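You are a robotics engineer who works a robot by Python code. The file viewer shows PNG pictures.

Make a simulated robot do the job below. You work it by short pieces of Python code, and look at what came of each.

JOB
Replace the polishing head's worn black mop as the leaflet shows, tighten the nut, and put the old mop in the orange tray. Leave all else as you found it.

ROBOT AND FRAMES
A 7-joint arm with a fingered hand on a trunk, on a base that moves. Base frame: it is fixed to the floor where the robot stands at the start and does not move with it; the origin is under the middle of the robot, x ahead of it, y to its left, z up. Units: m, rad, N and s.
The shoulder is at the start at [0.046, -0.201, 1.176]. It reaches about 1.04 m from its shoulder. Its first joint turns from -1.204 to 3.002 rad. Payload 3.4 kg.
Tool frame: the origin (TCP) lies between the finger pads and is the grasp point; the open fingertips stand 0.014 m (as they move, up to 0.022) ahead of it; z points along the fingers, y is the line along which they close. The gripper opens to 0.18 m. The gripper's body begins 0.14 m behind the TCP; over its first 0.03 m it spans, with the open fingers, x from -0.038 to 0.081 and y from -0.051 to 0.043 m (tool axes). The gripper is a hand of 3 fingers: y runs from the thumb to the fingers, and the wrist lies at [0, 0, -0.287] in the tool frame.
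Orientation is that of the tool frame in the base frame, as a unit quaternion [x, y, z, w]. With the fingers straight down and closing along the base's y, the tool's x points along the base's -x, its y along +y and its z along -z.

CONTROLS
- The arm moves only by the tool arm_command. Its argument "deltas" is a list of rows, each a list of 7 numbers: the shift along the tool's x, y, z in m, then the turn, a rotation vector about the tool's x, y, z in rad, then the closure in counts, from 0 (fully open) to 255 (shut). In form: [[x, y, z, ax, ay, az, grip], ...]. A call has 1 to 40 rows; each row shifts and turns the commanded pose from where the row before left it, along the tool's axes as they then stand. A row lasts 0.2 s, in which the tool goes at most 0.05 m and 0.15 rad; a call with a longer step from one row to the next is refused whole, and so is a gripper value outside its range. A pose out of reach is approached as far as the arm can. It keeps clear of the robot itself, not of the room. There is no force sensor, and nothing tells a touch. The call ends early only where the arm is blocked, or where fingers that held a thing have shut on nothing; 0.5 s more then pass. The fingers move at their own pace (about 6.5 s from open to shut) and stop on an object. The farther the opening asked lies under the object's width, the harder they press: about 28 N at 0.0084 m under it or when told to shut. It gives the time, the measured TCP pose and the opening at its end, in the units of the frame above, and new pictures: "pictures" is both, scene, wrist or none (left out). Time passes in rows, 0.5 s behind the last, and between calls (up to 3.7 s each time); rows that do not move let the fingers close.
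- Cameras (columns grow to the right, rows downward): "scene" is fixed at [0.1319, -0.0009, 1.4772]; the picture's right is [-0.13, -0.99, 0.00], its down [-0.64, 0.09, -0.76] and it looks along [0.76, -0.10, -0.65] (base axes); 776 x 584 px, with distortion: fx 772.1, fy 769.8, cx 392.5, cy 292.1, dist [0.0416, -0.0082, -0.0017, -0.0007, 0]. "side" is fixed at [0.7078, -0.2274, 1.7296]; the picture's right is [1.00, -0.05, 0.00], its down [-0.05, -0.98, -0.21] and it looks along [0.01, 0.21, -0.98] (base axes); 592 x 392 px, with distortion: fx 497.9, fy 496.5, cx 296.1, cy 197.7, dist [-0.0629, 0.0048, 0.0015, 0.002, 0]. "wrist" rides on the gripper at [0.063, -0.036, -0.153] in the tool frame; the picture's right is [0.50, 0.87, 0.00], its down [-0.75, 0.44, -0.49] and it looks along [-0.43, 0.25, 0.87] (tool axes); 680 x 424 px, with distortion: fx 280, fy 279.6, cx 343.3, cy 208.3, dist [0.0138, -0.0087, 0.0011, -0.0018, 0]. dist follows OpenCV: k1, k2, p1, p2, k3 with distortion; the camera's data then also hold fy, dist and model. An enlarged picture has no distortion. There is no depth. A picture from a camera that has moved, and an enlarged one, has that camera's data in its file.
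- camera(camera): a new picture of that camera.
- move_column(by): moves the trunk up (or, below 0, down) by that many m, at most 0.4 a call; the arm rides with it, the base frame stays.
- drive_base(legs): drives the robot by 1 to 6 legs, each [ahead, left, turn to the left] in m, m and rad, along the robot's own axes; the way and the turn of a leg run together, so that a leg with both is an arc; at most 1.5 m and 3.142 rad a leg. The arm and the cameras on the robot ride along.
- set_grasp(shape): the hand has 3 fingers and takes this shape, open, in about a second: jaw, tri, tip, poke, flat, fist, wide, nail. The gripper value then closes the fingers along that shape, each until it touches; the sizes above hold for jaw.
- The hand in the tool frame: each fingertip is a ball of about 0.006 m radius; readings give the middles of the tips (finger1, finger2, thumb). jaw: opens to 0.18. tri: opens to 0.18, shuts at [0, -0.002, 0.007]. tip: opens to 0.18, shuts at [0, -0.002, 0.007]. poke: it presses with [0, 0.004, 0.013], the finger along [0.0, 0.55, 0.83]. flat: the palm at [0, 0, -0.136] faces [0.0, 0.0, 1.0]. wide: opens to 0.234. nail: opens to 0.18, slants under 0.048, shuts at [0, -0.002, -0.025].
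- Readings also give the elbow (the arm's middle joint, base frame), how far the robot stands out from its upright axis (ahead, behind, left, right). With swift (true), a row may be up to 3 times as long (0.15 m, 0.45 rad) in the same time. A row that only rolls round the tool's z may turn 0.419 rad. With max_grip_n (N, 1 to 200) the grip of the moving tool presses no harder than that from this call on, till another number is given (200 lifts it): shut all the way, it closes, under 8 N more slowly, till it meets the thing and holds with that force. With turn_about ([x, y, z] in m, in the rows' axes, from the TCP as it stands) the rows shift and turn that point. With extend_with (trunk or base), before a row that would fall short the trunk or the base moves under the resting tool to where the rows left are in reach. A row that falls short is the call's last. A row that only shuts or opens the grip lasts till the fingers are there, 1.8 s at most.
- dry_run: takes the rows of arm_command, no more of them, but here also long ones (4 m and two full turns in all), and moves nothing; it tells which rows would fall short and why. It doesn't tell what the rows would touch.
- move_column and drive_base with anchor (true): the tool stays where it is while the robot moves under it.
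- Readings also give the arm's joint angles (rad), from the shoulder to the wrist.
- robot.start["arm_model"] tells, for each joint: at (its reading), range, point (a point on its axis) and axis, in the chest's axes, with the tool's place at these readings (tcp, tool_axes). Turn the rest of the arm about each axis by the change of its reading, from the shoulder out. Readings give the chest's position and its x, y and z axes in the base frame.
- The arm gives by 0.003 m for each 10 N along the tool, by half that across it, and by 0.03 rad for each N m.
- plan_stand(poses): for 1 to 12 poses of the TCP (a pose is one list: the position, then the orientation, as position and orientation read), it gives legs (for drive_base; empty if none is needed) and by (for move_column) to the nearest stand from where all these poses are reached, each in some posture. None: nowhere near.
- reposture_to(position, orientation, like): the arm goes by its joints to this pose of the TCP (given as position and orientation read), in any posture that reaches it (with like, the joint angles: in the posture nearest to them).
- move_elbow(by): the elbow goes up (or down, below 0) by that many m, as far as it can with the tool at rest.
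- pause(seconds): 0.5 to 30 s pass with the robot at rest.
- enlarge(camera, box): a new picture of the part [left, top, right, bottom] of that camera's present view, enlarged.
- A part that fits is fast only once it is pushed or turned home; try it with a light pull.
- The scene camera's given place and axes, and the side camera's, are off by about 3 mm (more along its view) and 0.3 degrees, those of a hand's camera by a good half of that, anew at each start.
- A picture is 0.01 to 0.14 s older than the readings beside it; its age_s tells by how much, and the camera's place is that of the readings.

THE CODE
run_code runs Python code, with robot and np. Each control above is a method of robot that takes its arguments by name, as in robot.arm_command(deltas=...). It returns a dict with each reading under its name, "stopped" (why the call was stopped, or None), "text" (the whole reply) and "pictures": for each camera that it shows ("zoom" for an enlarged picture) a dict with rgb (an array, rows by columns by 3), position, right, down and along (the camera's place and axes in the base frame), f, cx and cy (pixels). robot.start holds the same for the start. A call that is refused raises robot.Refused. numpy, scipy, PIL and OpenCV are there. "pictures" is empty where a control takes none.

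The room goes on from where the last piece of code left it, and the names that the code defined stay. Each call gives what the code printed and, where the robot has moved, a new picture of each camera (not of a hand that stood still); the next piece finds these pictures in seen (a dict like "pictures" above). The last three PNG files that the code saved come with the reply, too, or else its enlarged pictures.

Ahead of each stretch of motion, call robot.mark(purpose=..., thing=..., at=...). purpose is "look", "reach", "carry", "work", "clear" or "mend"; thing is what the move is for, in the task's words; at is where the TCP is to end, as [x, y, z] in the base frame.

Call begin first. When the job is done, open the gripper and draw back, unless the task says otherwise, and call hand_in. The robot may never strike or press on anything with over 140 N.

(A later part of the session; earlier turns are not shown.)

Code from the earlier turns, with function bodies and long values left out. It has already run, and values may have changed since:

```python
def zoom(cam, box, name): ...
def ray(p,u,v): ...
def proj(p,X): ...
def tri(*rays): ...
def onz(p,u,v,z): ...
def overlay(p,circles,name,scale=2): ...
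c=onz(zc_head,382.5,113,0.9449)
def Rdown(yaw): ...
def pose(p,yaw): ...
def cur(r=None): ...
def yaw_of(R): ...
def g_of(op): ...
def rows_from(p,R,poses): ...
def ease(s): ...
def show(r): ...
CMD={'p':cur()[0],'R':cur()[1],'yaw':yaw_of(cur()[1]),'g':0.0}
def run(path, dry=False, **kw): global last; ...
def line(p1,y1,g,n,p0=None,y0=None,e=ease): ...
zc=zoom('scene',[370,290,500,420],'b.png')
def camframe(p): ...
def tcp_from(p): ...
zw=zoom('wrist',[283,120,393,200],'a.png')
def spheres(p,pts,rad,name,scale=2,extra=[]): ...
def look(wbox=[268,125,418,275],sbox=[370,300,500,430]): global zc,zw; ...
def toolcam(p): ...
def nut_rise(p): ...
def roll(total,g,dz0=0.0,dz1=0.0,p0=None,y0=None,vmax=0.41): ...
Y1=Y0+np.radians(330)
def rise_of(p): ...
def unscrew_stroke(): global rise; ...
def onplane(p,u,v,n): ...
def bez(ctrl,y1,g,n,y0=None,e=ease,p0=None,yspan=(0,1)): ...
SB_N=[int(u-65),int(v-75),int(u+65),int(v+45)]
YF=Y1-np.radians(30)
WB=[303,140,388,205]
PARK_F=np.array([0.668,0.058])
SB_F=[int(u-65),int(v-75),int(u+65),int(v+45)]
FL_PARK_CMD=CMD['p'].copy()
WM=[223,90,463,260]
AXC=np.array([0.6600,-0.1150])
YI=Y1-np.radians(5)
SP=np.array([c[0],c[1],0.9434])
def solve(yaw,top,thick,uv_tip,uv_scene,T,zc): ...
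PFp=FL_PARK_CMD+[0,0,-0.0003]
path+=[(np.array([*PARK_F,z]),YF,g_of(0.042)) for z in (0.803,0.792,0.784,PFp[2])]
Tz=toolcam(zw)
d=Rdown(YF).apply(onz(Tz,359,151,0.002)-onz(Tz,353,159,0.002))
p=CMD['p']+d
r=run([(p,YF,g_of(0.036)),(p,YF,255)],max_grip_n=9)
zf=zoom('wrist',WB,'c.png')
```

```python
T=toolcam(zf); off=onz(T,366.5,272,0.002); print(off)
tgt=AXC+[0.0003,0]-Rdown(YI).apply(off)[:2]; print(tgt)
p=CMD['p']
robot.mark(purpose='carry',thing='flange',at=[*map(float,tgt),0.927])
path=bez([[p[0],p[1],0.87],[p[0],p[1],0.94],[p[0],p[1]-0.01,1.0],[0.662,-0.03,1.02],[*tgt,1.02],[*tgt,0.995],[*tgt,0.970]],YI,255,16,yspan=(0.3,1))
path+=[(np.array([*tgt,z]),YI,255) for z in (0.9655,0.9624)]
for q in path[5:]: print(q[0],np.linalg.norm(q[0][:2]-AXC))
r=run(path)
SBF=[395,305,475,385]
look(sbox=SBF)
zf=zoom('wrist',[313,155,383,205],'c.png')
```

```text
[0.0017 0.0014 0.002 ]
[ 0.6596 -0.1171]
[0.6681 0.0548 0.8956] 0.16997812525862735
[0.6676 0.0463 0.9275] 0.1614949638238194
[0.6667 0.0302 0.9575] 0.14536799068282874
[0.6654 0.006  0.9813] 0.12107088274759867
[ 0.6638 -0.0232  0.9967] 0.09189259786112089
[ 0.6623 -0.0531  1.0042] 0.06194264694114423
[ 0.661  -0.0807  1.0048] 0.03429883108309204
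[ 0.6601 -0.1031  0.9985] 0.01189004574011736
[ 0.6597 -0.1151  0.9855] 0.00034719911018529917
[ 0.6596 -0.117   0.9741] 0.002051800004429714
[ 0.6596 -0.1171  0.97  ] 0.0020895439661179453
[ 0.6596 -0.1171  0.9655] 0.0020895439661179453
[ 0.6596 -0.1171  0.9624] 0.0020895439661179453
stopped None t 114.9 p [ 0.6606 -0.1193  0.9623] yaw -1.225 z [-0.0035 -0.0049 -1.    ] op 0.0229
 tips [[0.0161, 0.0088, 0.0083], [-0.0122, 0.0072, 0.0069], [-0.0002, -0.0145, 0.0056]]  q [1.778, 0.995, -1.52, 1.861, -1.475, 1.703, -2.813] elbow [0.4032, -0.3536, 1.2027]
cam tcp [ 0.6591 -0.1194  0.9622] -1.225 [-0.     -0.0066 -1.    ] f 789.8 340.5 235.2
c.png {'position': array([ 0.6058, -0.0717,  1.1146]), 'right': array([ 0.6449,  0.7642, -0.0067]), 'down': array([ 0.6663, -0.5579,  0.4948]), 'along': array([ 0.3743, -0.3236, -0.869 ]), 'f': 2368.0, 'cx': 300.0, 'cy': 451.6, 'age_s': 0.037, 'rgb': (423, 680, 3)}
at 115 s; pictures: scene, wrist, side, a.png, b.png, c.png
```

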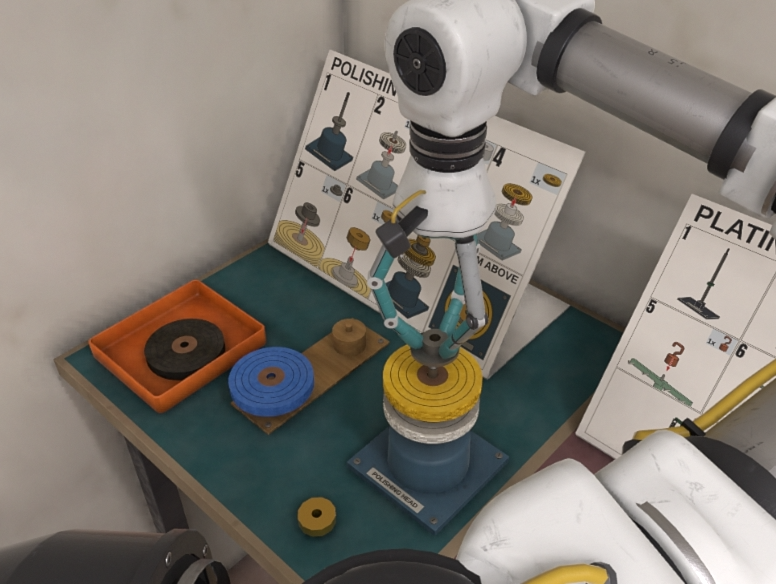

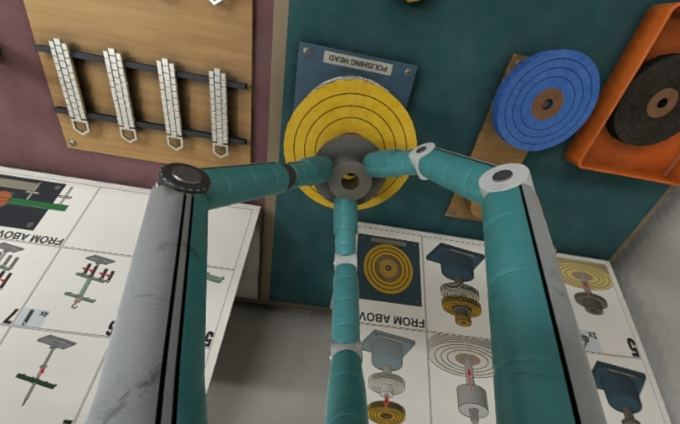

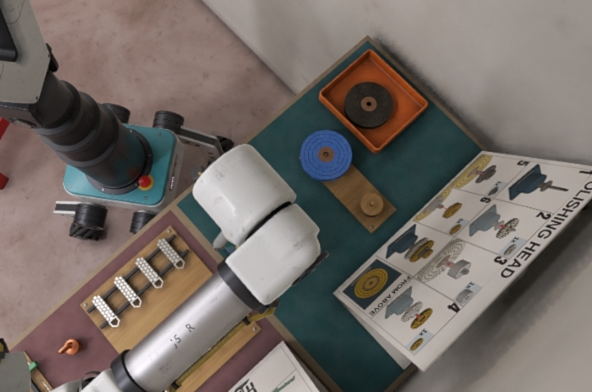

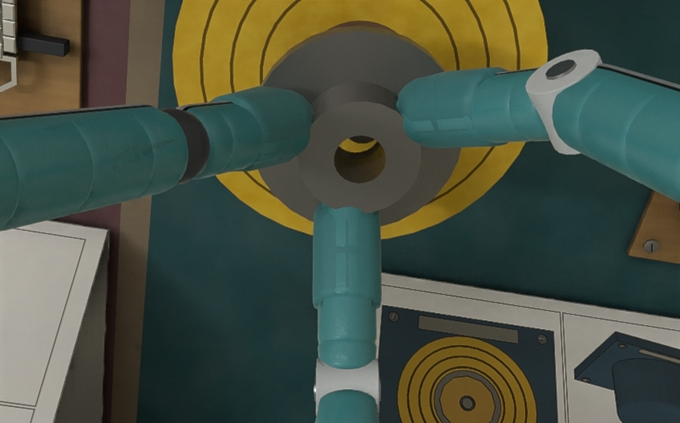

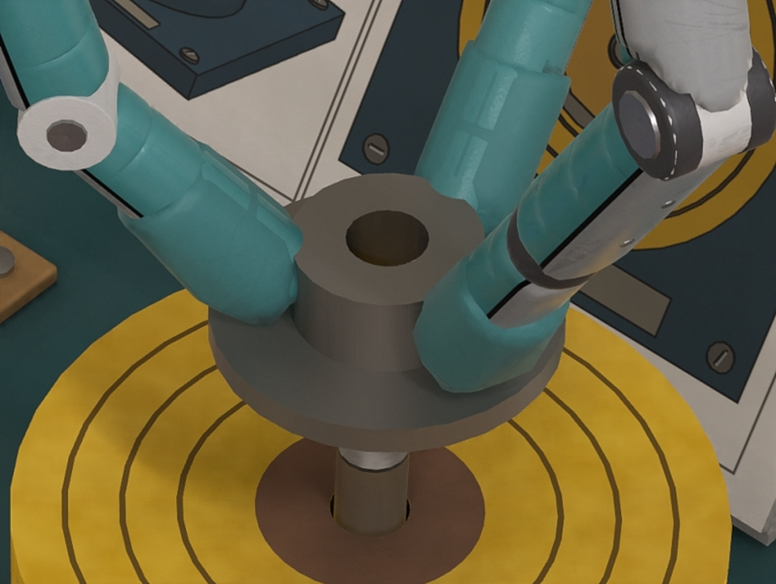

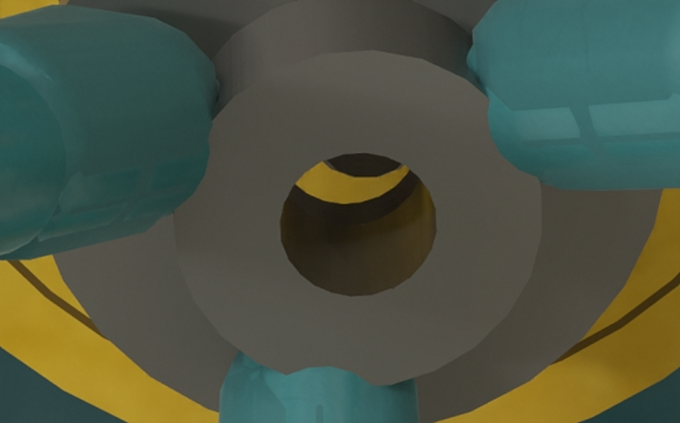

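```python
T=toolcam(zf); top=onz(T,358.5,224.5,0.002); print(top)
x=solve(YI,top,0.016,np.array([364,177]),np.array([387.3,237.7]),T,zc)
overlay(zc,[(SP+[x[0],x[1],x[2]+dz],rr) for dz,rr in [(0.016,0.0055),(0.016,0.013),(0.004,0.024),(0,0.024)]],'a.png')
tip=top+Rdown(YI).inv().apply([-x[0],-x[1],-(0.016+x[2])])
zz=robot.enlarge(camera='wrist',box=[334,169,366,193])['pictures']['zoom']
zz['rgb']=(255*(zz['rgb']/255.)**0.6).astype(np.uint8)
overlay(toolcam(zz),[(top,0.0055),(top+[0,0,0.016],0.0055),(tip,0.004),(tip+[0,0,0.0015],0.005)],'b.png')
```

```text
[0.002  0.0016 0.002 ]
offset mm [-0.792  -0.2098  3.2185] res [ 0.1026 -0.1065 -0.1405  0.0504]
at 115 s; pictures: a.png, b.png
```

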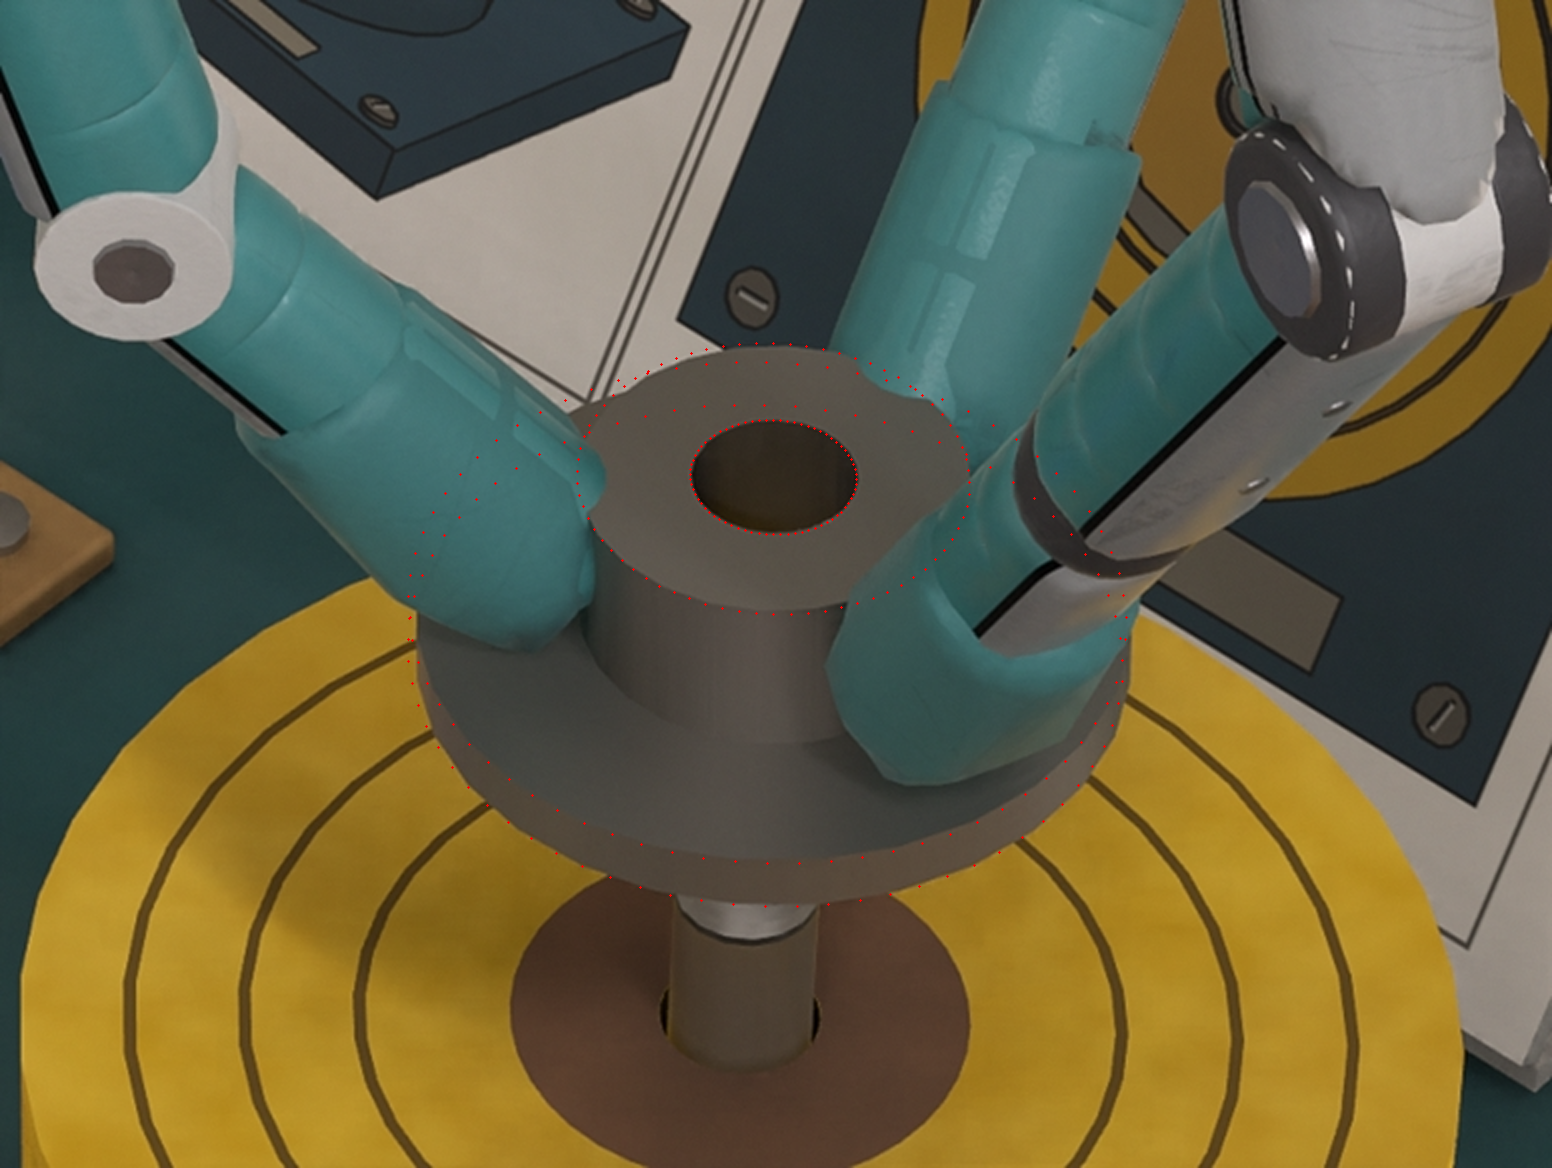

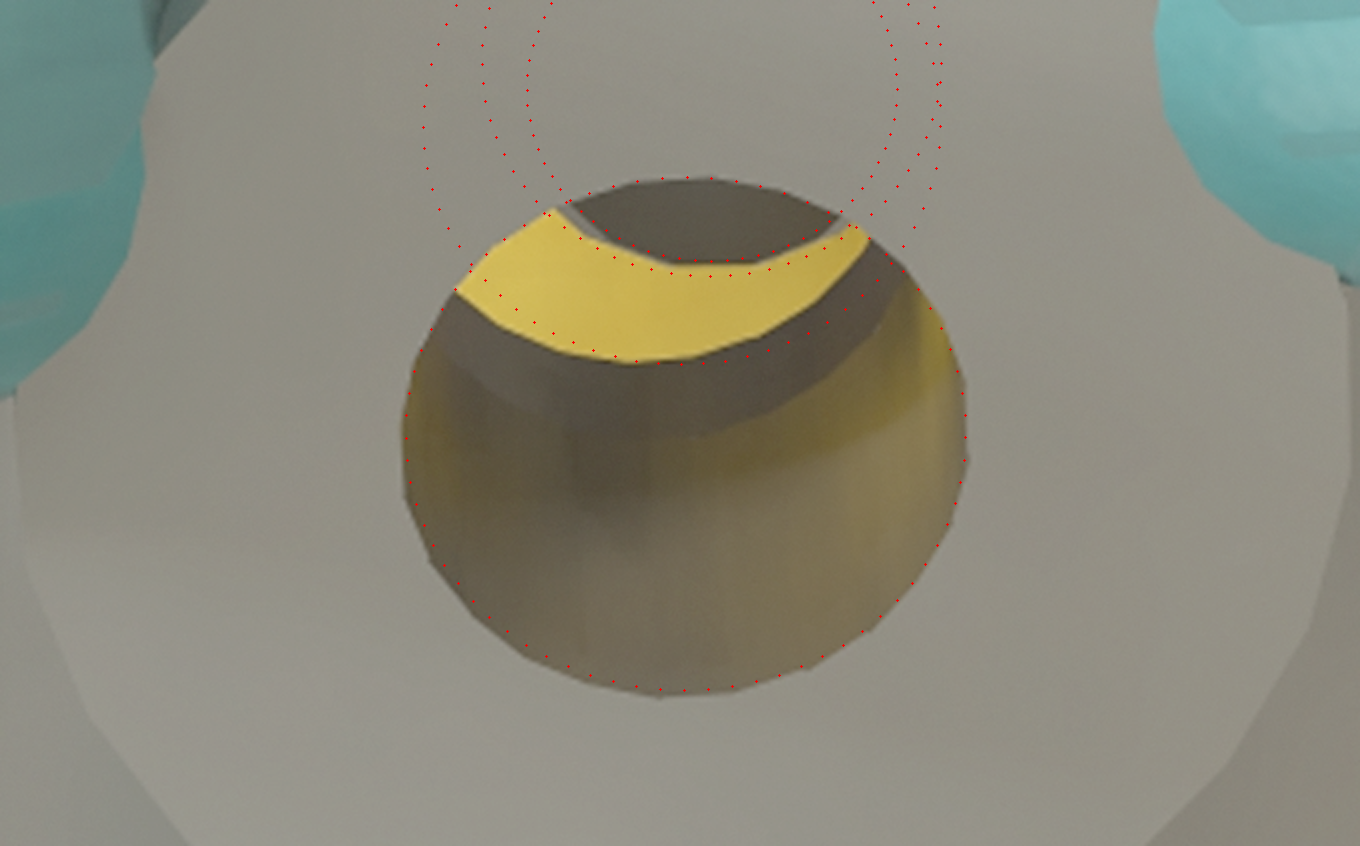

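```python
p=CMD['p']+[0.00085,0.0008,0]
r=run([(p+[0,0,-dz],YI,255) for dz in (0.0008,0.0022,0.0038,0.0055,0.0072)])
look(sbox=SBF)
zf=zoom('wrist',[313,155,383,205],'c.png')
print(proj(zc,SP+[0,0,0.016+0.0032-0.0072]))
```

```text
stopped None t 116.3 p [ 0.6624 -0.1171  0.9558] yaw -1.225 z [-0.0035 -0.0049 -1.    ] op 0.0222
 tips [[0.0161, 0.0088, 0.0083], [-0.0122, 0.0072, 0.0069], [-0.0002, -0.0145, 0.0056]]  q [1.766, 0.99, -1.524, 1.861, -1.484, 1.691, -2.81] elbow [0.4068, -0.3568, 1.2044]
cam tcp [ 0.6607 -0.1154  0.9547] -1.225 [ 0.0006 -0.0037 -1.    ] f 789.8 340.5 235.2
c.png {'position': array([ 0.6073, -0.0681,  1.1072]), 'right': array([ 0.6452,  0.764 , -0.0041]), 'down': array([ 0.6658, -0.5595,  0.4936]), 'along': array([ 0.3748, -0.3211, -0.8697]), 'f': 2368.0, 'cx': 300.0, 'cy': 451.6, 'age_s': 0.017, 'rgb': (423, 680, 3)}
[[381.7508 273.3766]]
at 116 s; pictures: scene, wrist, side, a.png, b.png, c.png
```

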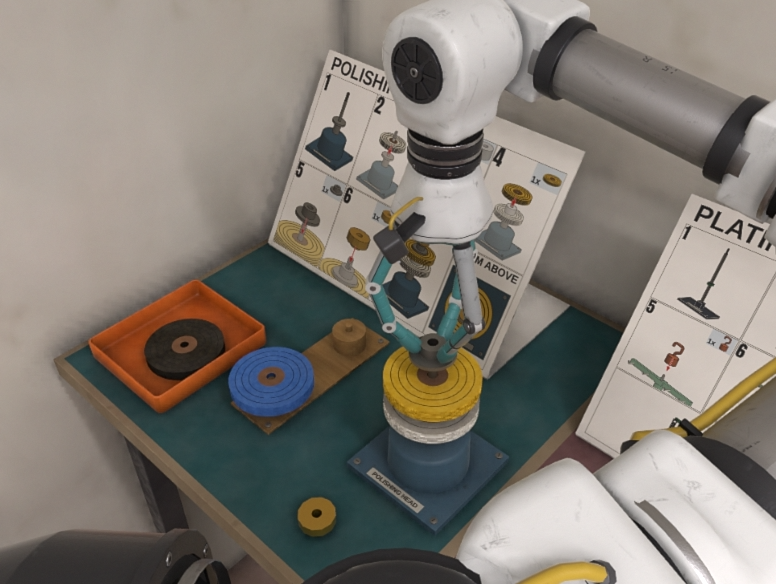

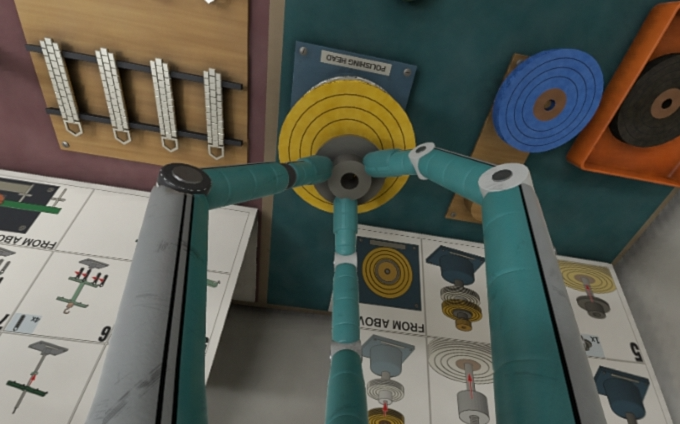

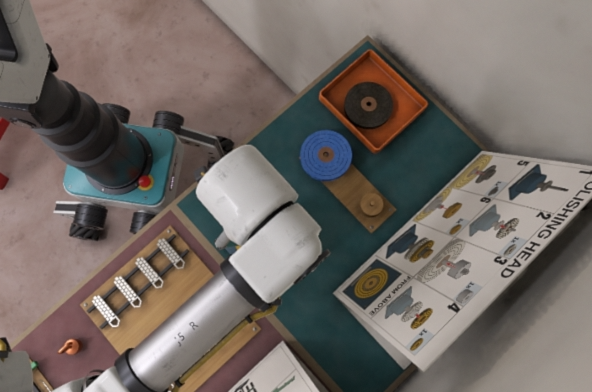

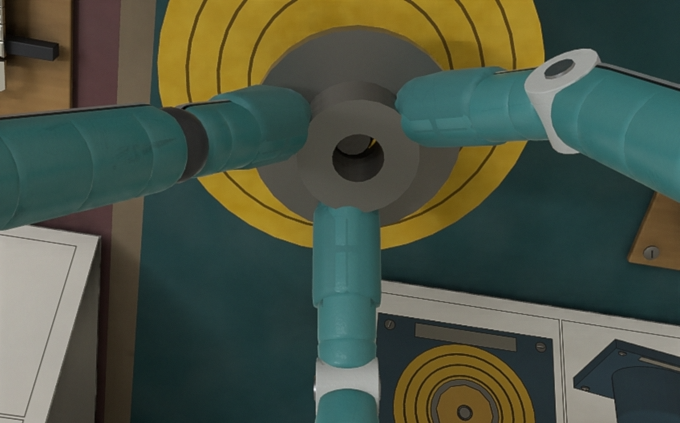

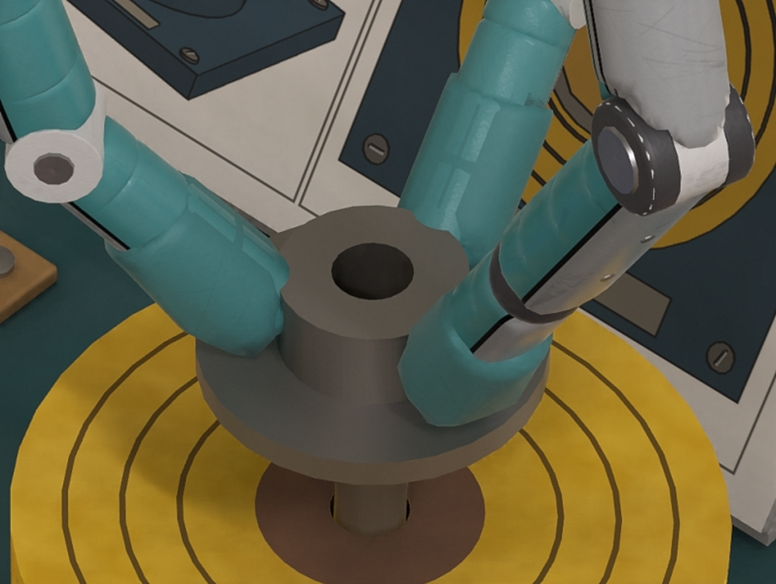

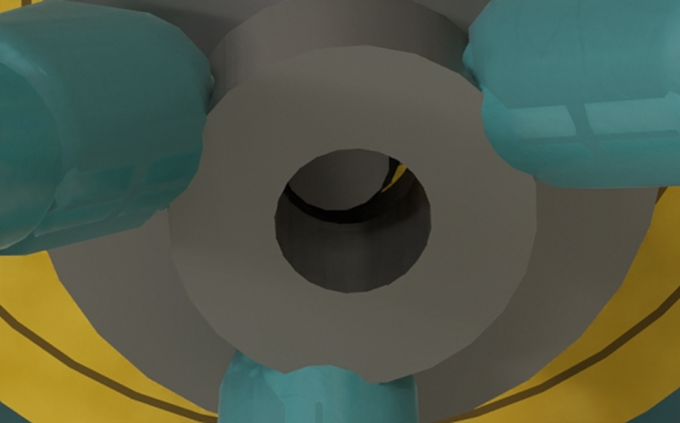

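```python
T=toolcam(zf); top=onz(T,353,220.5,0.002)
x=solve(YI,top,0.016,np.array([337,210]),np.array([372.5,271]),T,zc)
assert x[2]<-0.0025
p0=CMD['p'].copy(); p=p0+[-x[0],-x[1]*0.9,0]
depth=0.9434+x[2]-0.911+0.0004
r=run(line(p+[0,0,-depth],YI,255,8,p0=p))
look(sbox=[395,335,471,395])
overlay(zc,[([c[0],c[1],z],rr) for z,rr in [(0.927,0.013),(0.927,0.0055),(0.915,0.024),(0.911,0.024)]],'b.png')
```

```text
offset mm [ 0.225   1.2813 -3.6418] res [ 0.0373 -0.0425 -0.0547  0.0227]
stopped None t 118.1 p [ 0.6612 -0.1178  0.9256] yaw -1.225 z [-0.0035 -0.0049 -1.    ] op 0.0221
 tips [[0.0161, 0.0088, 0.0083], [-0.0122, 0.0072, 0.0069], [-0.0002, -0.0145, 0.0056]]  q [1.717, 1.002, -1.538, 1.873, -1.524, 1.648, -2.813] elbow [0.4015, -0.3573, 1.1901]
cam tcp [ 0.6586 -0.1184  0.9274] -1.226 [ 0.0008 -0.0053 -1.    ] f 789.8 340.5 235.2
at 118 s; pictures: scene, wrist, side, a.png, b.png
```

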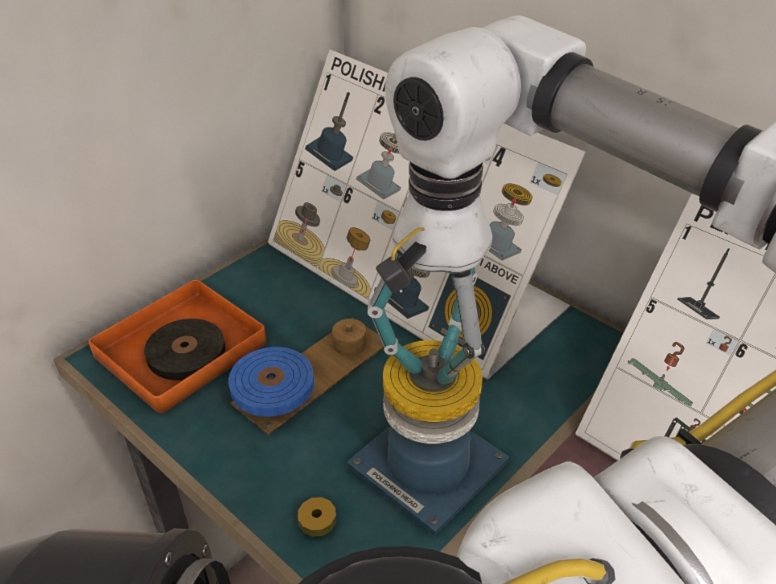

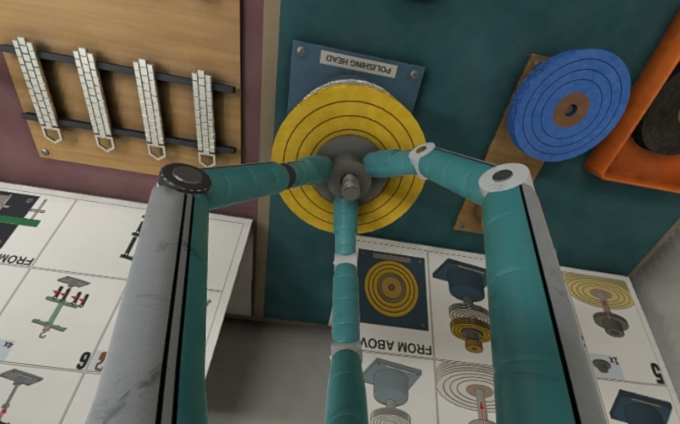

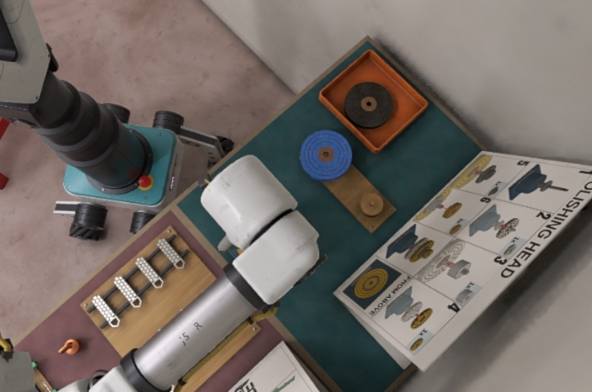

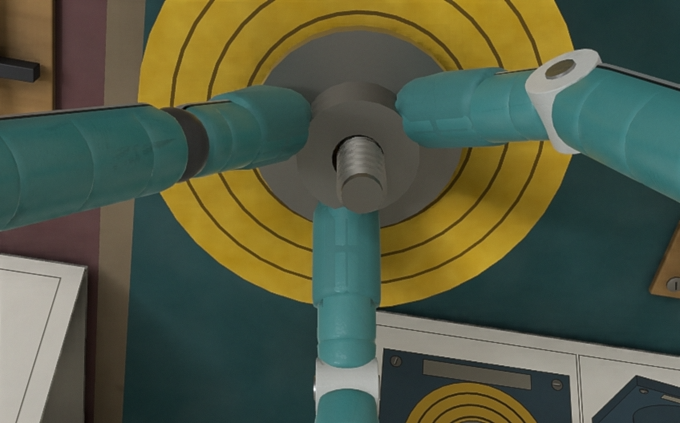

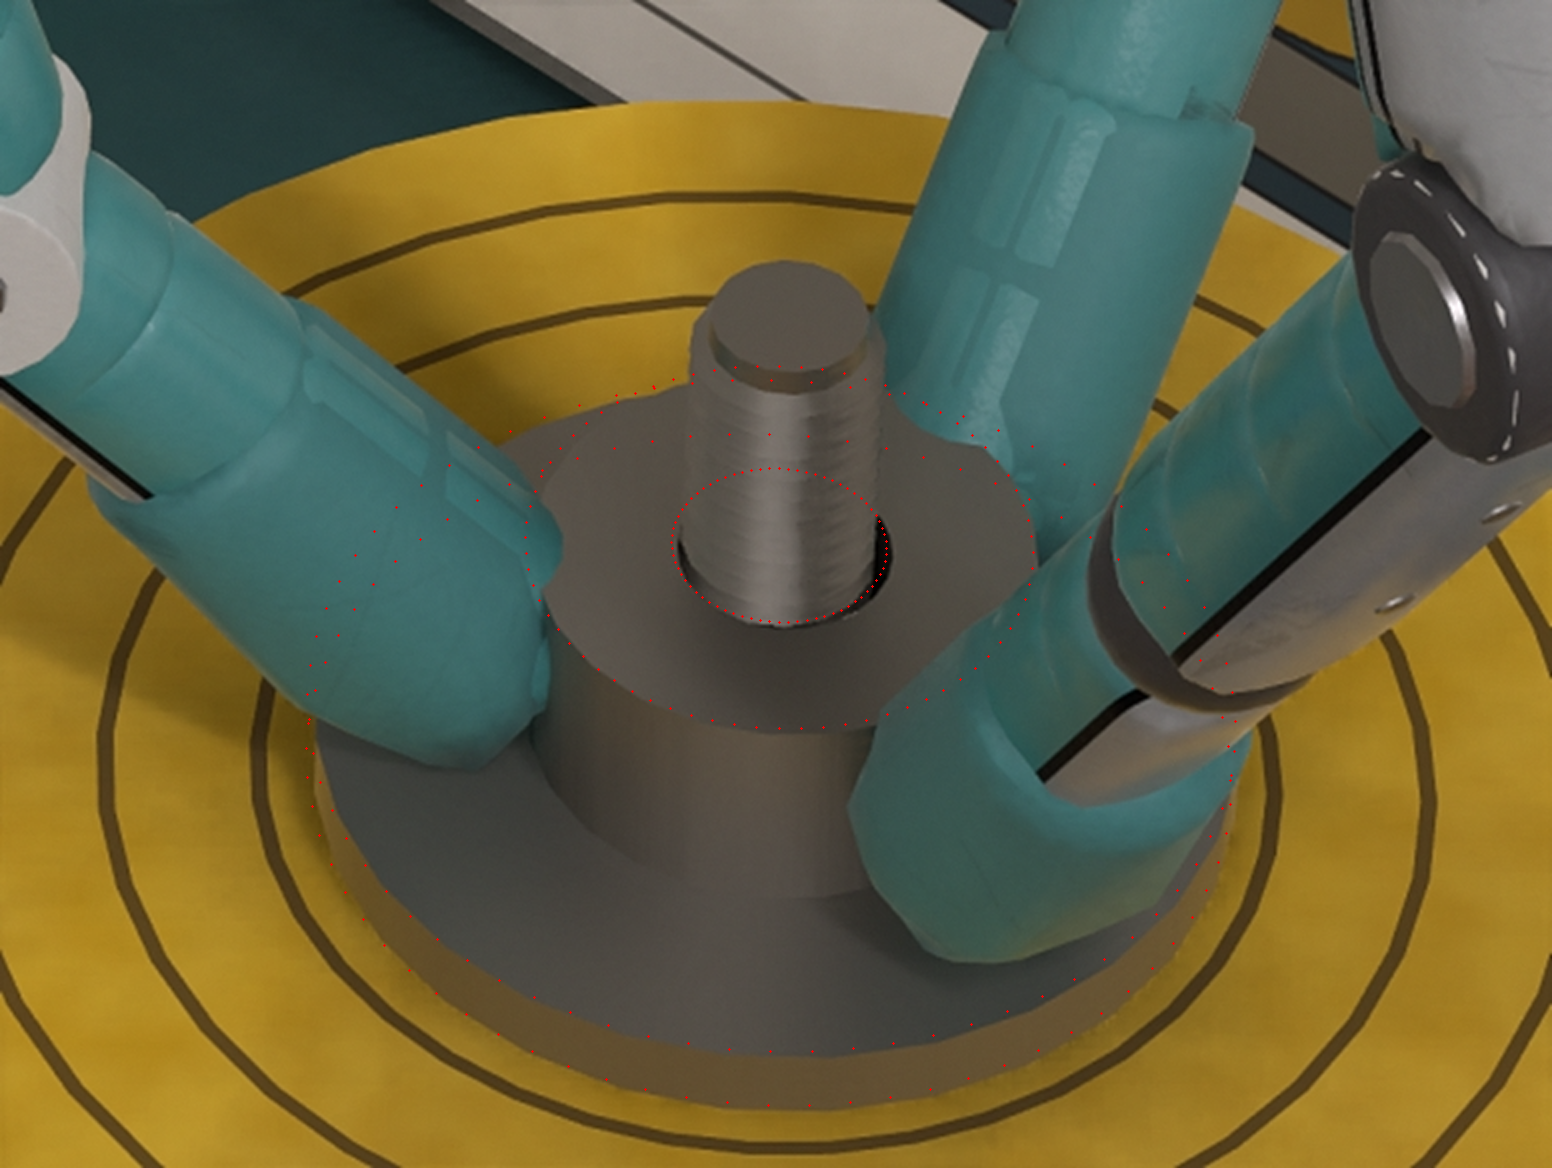

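```python
p=CMD['p'].copy()
robot.mark(purpose='clear',thing='flange',at=[float(p[0]),float(p[1]),0.98])
r=run([(p,YI,g_of(0.042))])
PN=np.array([0.6005,0.0135])
robot.mark(purpose='reach',thing='nut',at=[*map(float,PN),0.7805])
path=bez([[p[0],p[1],0.985],[p[0],p[1],1.03],[0.64,-0.07,1.03],[*PN,1.01],[*PN,0.93],[*PN,0.87],[*PN,0.815]],Y1,g_of(0.056),15,e=lambda s:ease(s*0.92)/ease(0.92),yspan=(0.3,0.9))
path+=[(np.array([*PN,z]),Y1,g_of(0.056)) for z in (0.803,0.792,0.7845,0.7805)]
for q in path[:13]: print(q[0],np.linalg.norm(q[0][:2]-AXC))
r=run(path)
look(sbox=SB_N)
```

```text
stopped None t 119.7 p [ 0.6616 -0.1171  0.9252] yaw -1.225 z [-0.0035 -0.0049 -1.    ] op 0.0413
 tips [[0.0238, 0.0137, 0.0079], [-0.0235, 0.0143, 0.0074], [0.0003, -0.0271, 0.0085]]  q [1.717, 1.0, -1.538, 1.874, -1.525, 1.646, -2.812] elbow [0.4075, -0.3601, 1.1888]
[ 0.6602 -0.1174  0.9299] 0.0024139066617688263
[ 0.6602 -0.1173  0.9407] 0.002334823335036705
[ 0.6599 -0.1166  0.9575] 0.0015787914579472387
[ 0.6582 -0.1127  0.979 ] 0.002889284576121788
[ 0.6523 -0.0994  1.    ] 0.017363081793774857
[ 0.641  -0.0744  1.0076] 0.04484698137663381
[ 0.6286 -0.0472  0.9995] 0.07472426589648978
[ 0.6177 -0.0236  0.9806] 0.10073130193019392
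[ 0.6096 -0.006   0.9547] 0.12003756759577763
[0.6045 0.0049 0.9255] 0.1320797778480392
[0.6019 0.0105 0.8964] 0.13827969066871776
[0.6008 0.0128 0.8695] 0.14079196290424703
[0.6005 0.0134 0.8463] 0.1414994753227169
stopped None t 124.0 p [0.6014 0.0132 0.7803] yaw -1.136 z [ 0.0051 -0.0032 -1.    ] op 0.0553
 tips [[0.0297, 0.0169, 0.008], [-0.0309, 0.0169, 0.007], [0.0004, -0.0346, 0.0073]]  q [1.513, 0.773, -1.695, 2.063, -1.78, 1.426, -2.464] elbow [0.4758, -0.3115, 1.1295]
cam tcp [0.6013 0.0128 0.7811] -1.137 [ 0.0062 -0.0004 -1.    ] f 789.8 340.5 235.2
at 124 s; pictures: scene, wrist, side, a.png, b.png
```

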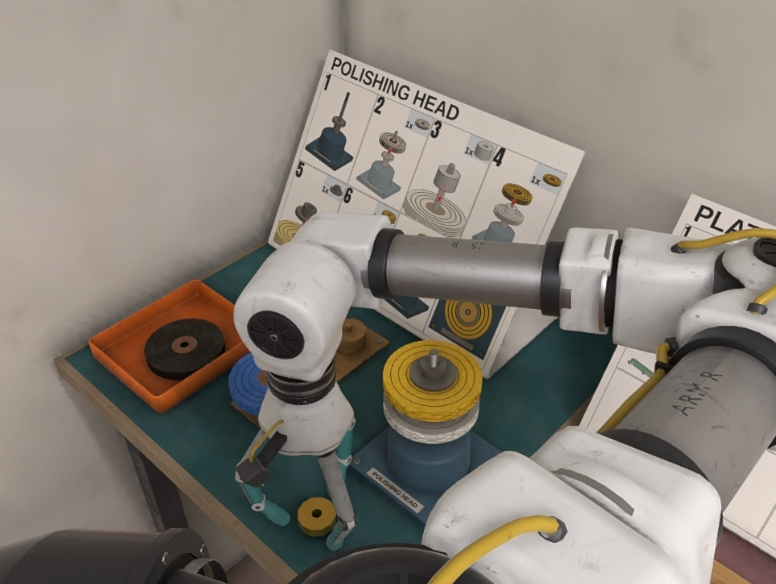

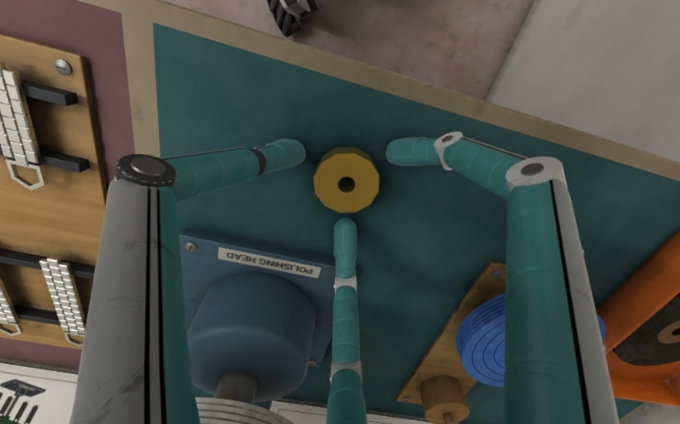

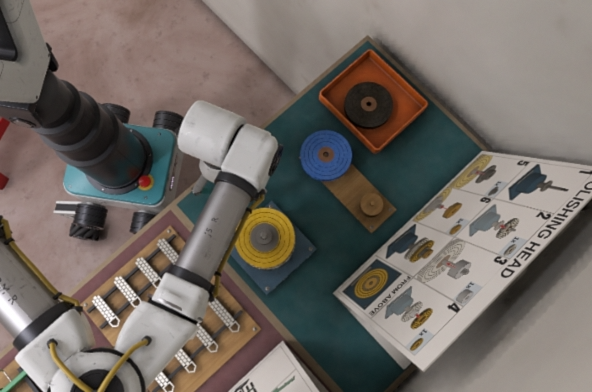

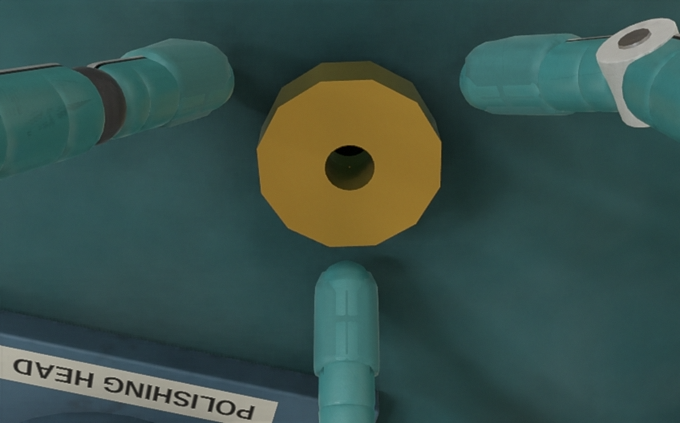

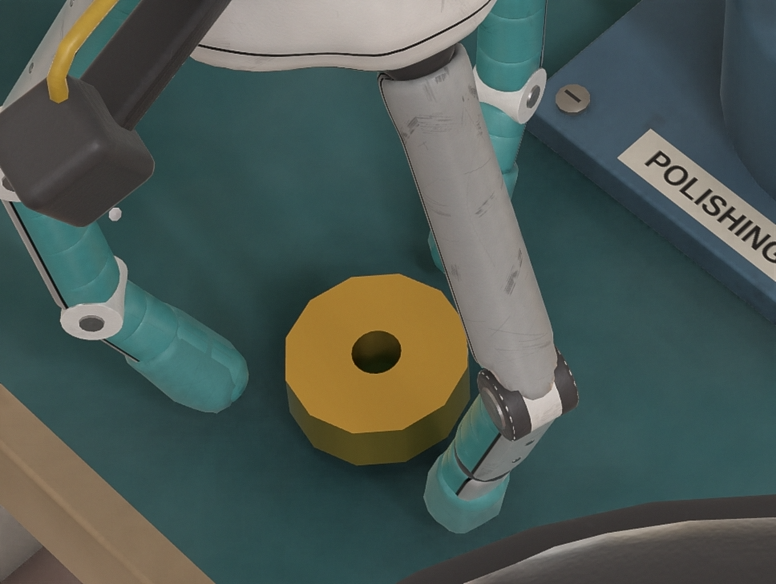

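```python
p=CMD['p'].copy()
r=run([(p,Y1,255)],max_grip_n=12)
assert 0.03<r['opening']<0.041
look(sbox=SB_N)
WN=[303,143,393,218]
zf=zoom('wrist',WN,'c.png')
```

```text
stopped None t 125.3 p [0.6014 0.0133 0.7801] yaw -1.136 z [ 0.0051 -0.0032 -1.    ] op 0.034
 tips [[0.0205, 0.013, 0.0065], [-0.0209, 0.012, 0.0079], [0.0008, -0.0223, 0.0075]]  q [1.511, 0.775, -1.695, 2.063, -1.78, 1.426, -2.464] elbow [0.4758, -0.3115, 1.1295]
cam tcp [0.6013 0.0129 0.781 ] -1.137 [ 0.0064 -0.0003 -1.    ] f 789.8 340.5 235.2
c.png {'position': array([0.5431, 0.0548, 0.9333]), 'right': array([0.5757, 0.8177, 0.0018]), 'down': array([ 0.7095, -0.5007,  0.4958]), 'along': array([ 0.4063, -0.2842, -0.8685]), 'f': 1577.8, 'cx': 313.3, 'cy': 368.7, 'age_s': 0.047, 'rgb': (423, 680, 3)}
at 125 s; pictures: scene, wrist, side, a.png, b.png, c.png
```

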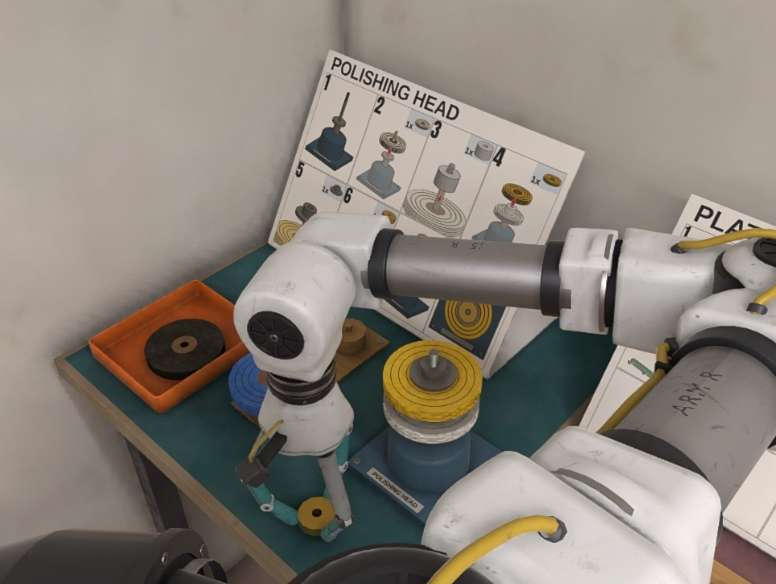

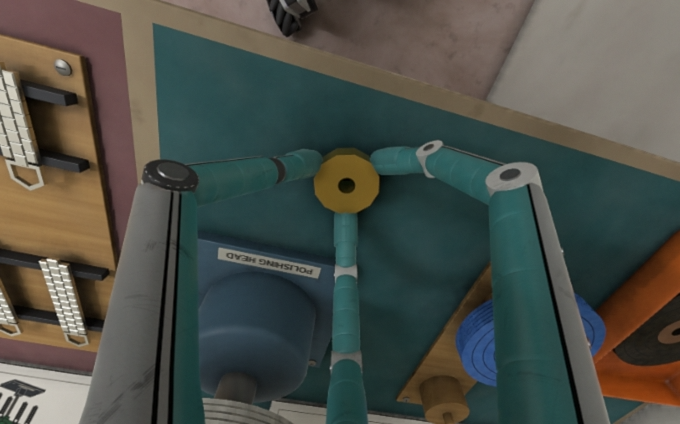

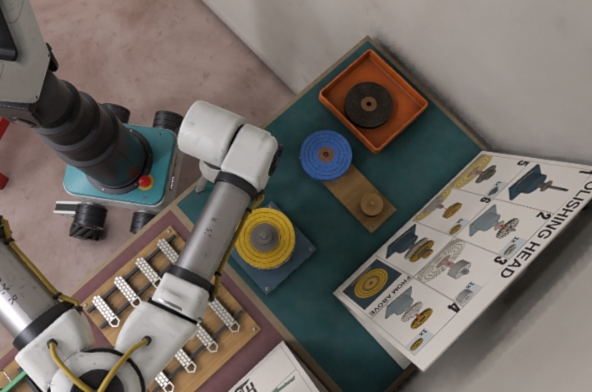

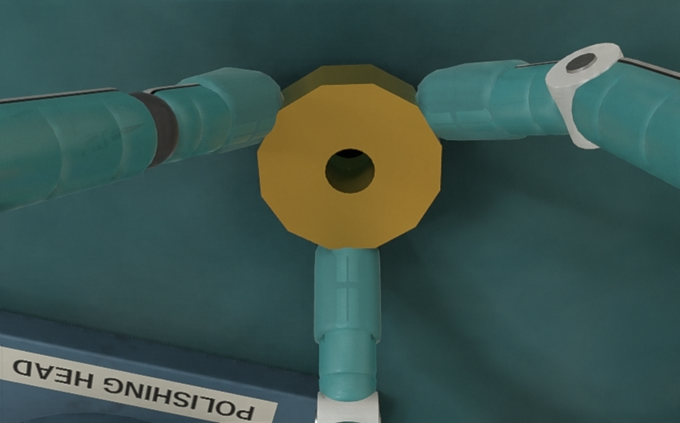

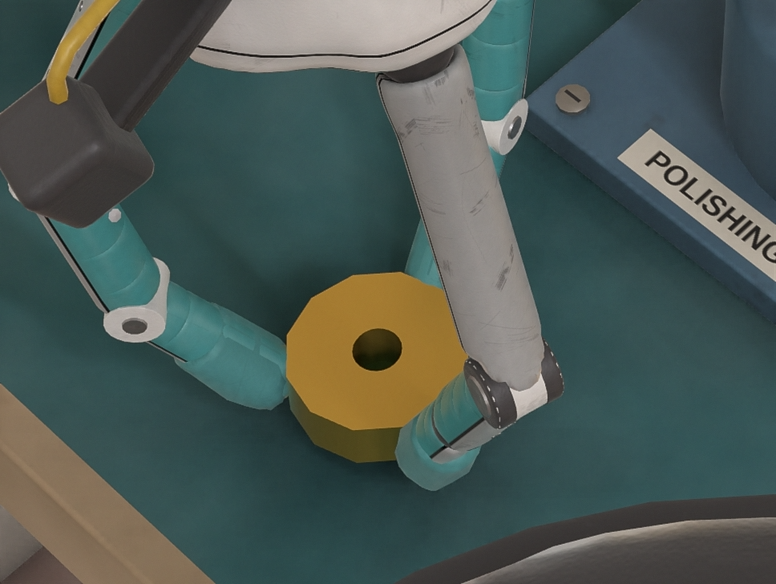

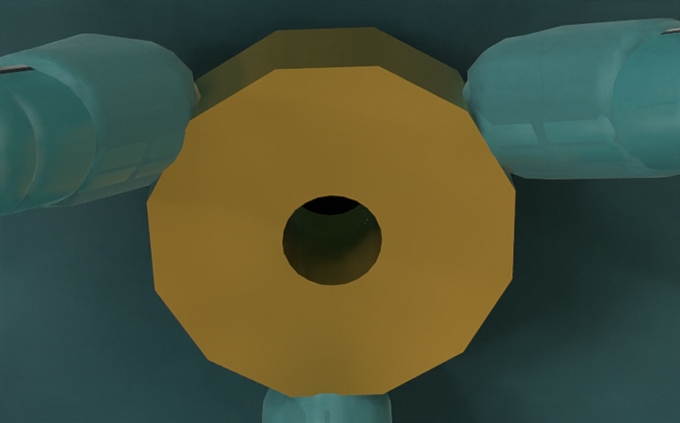

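```python
T=toolcam(zf); off=onz(T,332,241,0.0005); print(off)
tgt=AXC+[0.0006,-0.0002]-Rdown(Y1).apply(off)[:2]; print(tgt)
p=CMD['p']
robot.mark(purpose='carry',thing='nut',at=[*map(float,tgt),0.949])
path=bez([[p[0],p[1],0.87],[p[0],p[1],0.94],[p[0],p[1],1.0],[0.62,-0.03,1.03],[*tgt,1.03],[*tgt,0.995],[*tgt,0.970]],Y1,255,15)
path+=[(np.array([*tgt,z]),Y1,255) for z in (0.9655,0.9622)]
for q in path[4:]: print(q[0],np.linalg.norm(q[0][:2]-AXC))
run(path,dry=True)
r=run(path)
look(sbox=SBF)
zf=zoom('wrist',[313,158,383,208],'c.png')
```

```text
[-0.0009  0.0008  0.0005]
[ 0.6595 -0.1147]
[0.6009 0.0127 0.8713] 0.14071638967688352
[0.6018 0.0105 0.9036] 0.13834871195823464
[0.6044 0.0049 0.9374] 0.1321175579963621
[ 0.61   -0.0074  0.9695] 0.11861499572972876
[ 0.6196 -0.0283  0.9947] 0.09561053264736276
[ 0.6318 -0.0549  1.0084] 0.06639199052248487
[ 0.644  -0.0813  1.0104] 0.037271621436579756
[ 0.6538 -0.1024  1.002 ] 0.01398483405924365
[ 0.6587 -0.1129  0.9868] 0.0024783690543691344
[ 0.6595 -0.1147  0.9745] 0.0005652440507022629
[ 0.6595 -0.1147  0.97  ] 0.0005254871033683282
[ 0.6595 -0.1147  0.9655] 0.0005254871033683282
[ 0.6595 -0.1147  0.9622] 0.0005254871033683282
every row is in reach
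stopped None t 129.3 p [ 0.6598 -0.1154  0.9621] yaw -1.136 z [ 0.0051 -0.0032 -1.    ] op 0.0349
 tips [[0.0205, 0.013, 0.0065], [-0.0209, 0.012, 0.0079], [0.0008, -0.0223, 0.0075]]  q [1.78, 0.995, -1.522, 1.869, -1.473, 1.693, -2.894] elbow [0.4051, -0.3566, 1.2043]
cam tcp [ 0.6592 -0.1136  0.9627] -1.135 [ 0.007  -0.0004 -1.    ] f 789.8 340.5 235.2
c.png {'position': array([ 0.6009, -0.0718,  1.115 ]), 'right': array([0.5742, 0.8188, 0.0021]), 'down': array([ 0.7102, -0.4992,  0.4963]), 'along': array([ 0.4073, -0.2835, -0.8681]), 'f': 2368.0, 'cx': 300.0, 'cy': 426.1, 'age_s': 0.021, 'rgb': (423, 680, 3)}
at 129 s; pictures: scene, wrist, side, a.png, b.png, c.png
```

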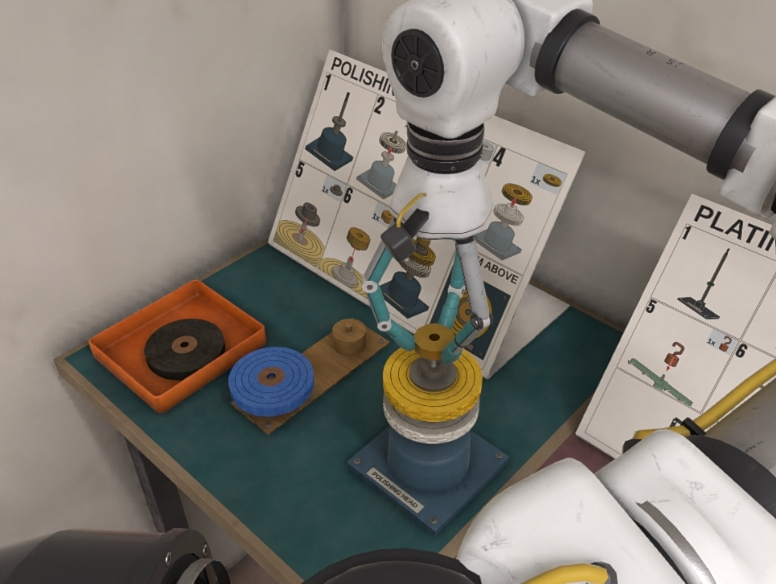

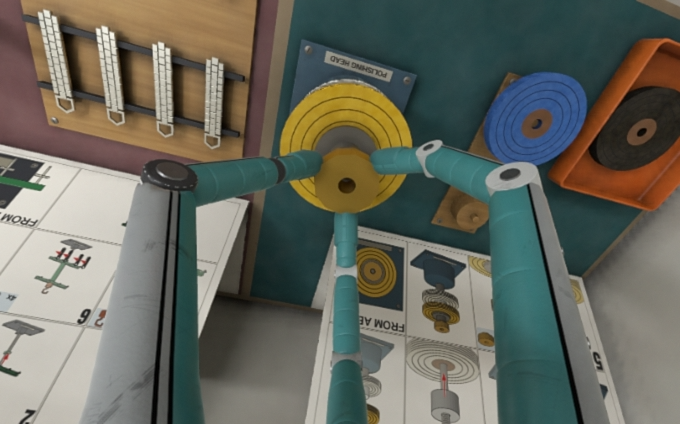

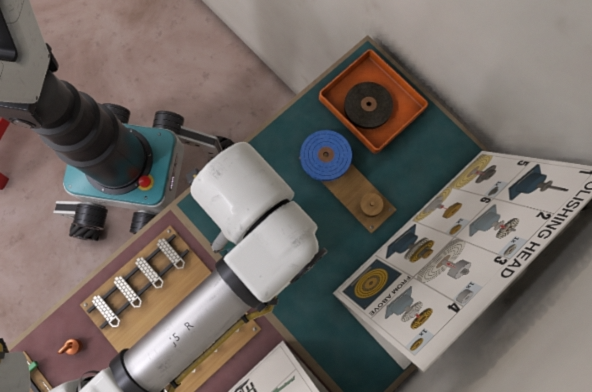

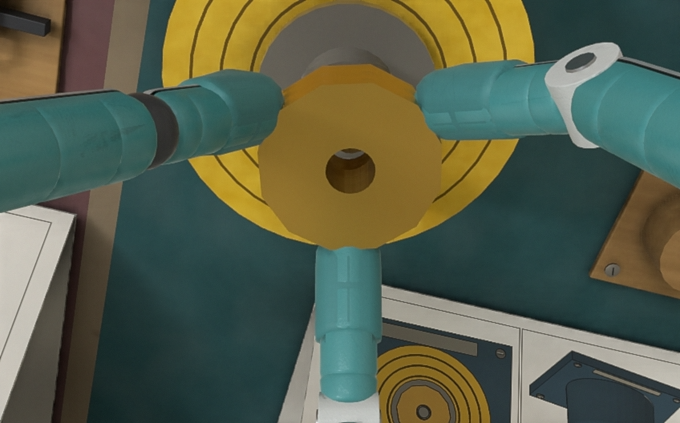

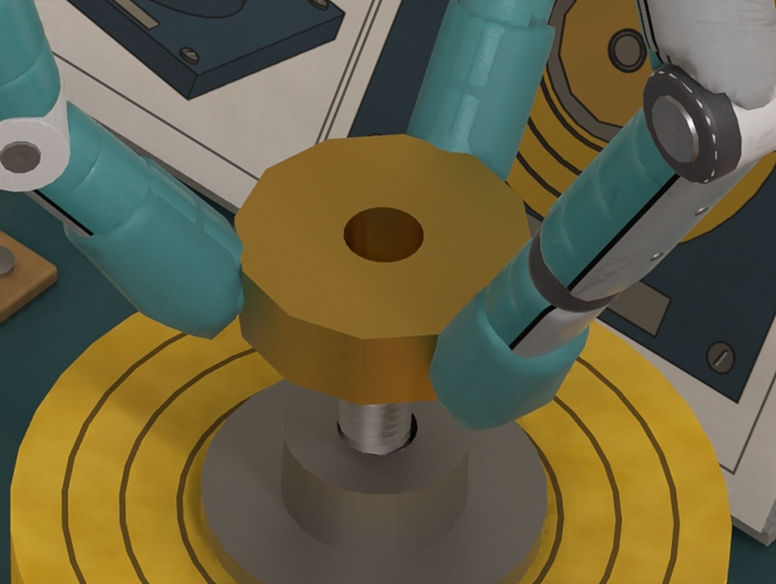

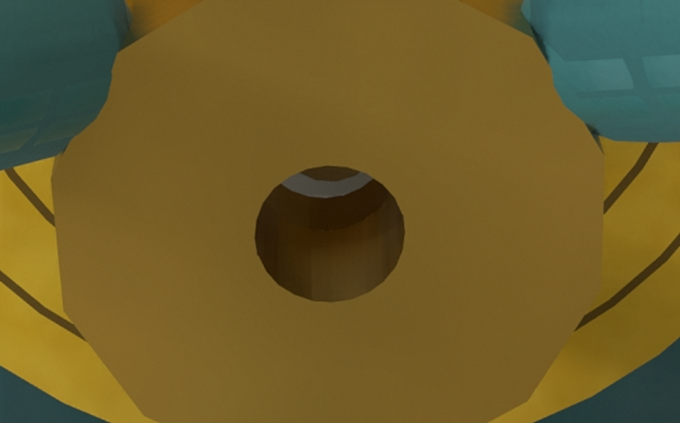

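```python
T=toolcam(zf); top=onz(T,330,234,0.0005); print(top)
x=solve(Y1,top,0.018,np.array([329.5,181]),np.array([383.5,234.5]),T,zc)
overlay(zc,[(SP+[x[0],x[1],x[2]+dz],rr) for dz,rr in [(0.018,0.0053),(0.018,0.02),(0.006,0.02)]],'a.png')
tip=top+Rdown(Y1).inv().apply([-x[0],-x[1],-(0.018+x[2])])
zz=robot.enlarge(camera='wrist',box=[331,173,363,197])['pictures']['zoom']
zz['rgb']=(255*(zz['rgb']/255.)**0.6).astype(np.uint8)
overlay(toolcam(zz),[(top,0.0053),(top+[0,0,0.018],0.0053),(tip,0.004),(tip+[0,0,0.0015],0.005)],'b.png')
```

```text
[-0.0008  0.0009  0.0005]
offset mm [-0.309   0.2353  1.4011] res [ 0.1216 -0.1053 -0.1533  0.0528]
at 129 s; pictures: a.png, b.png
```

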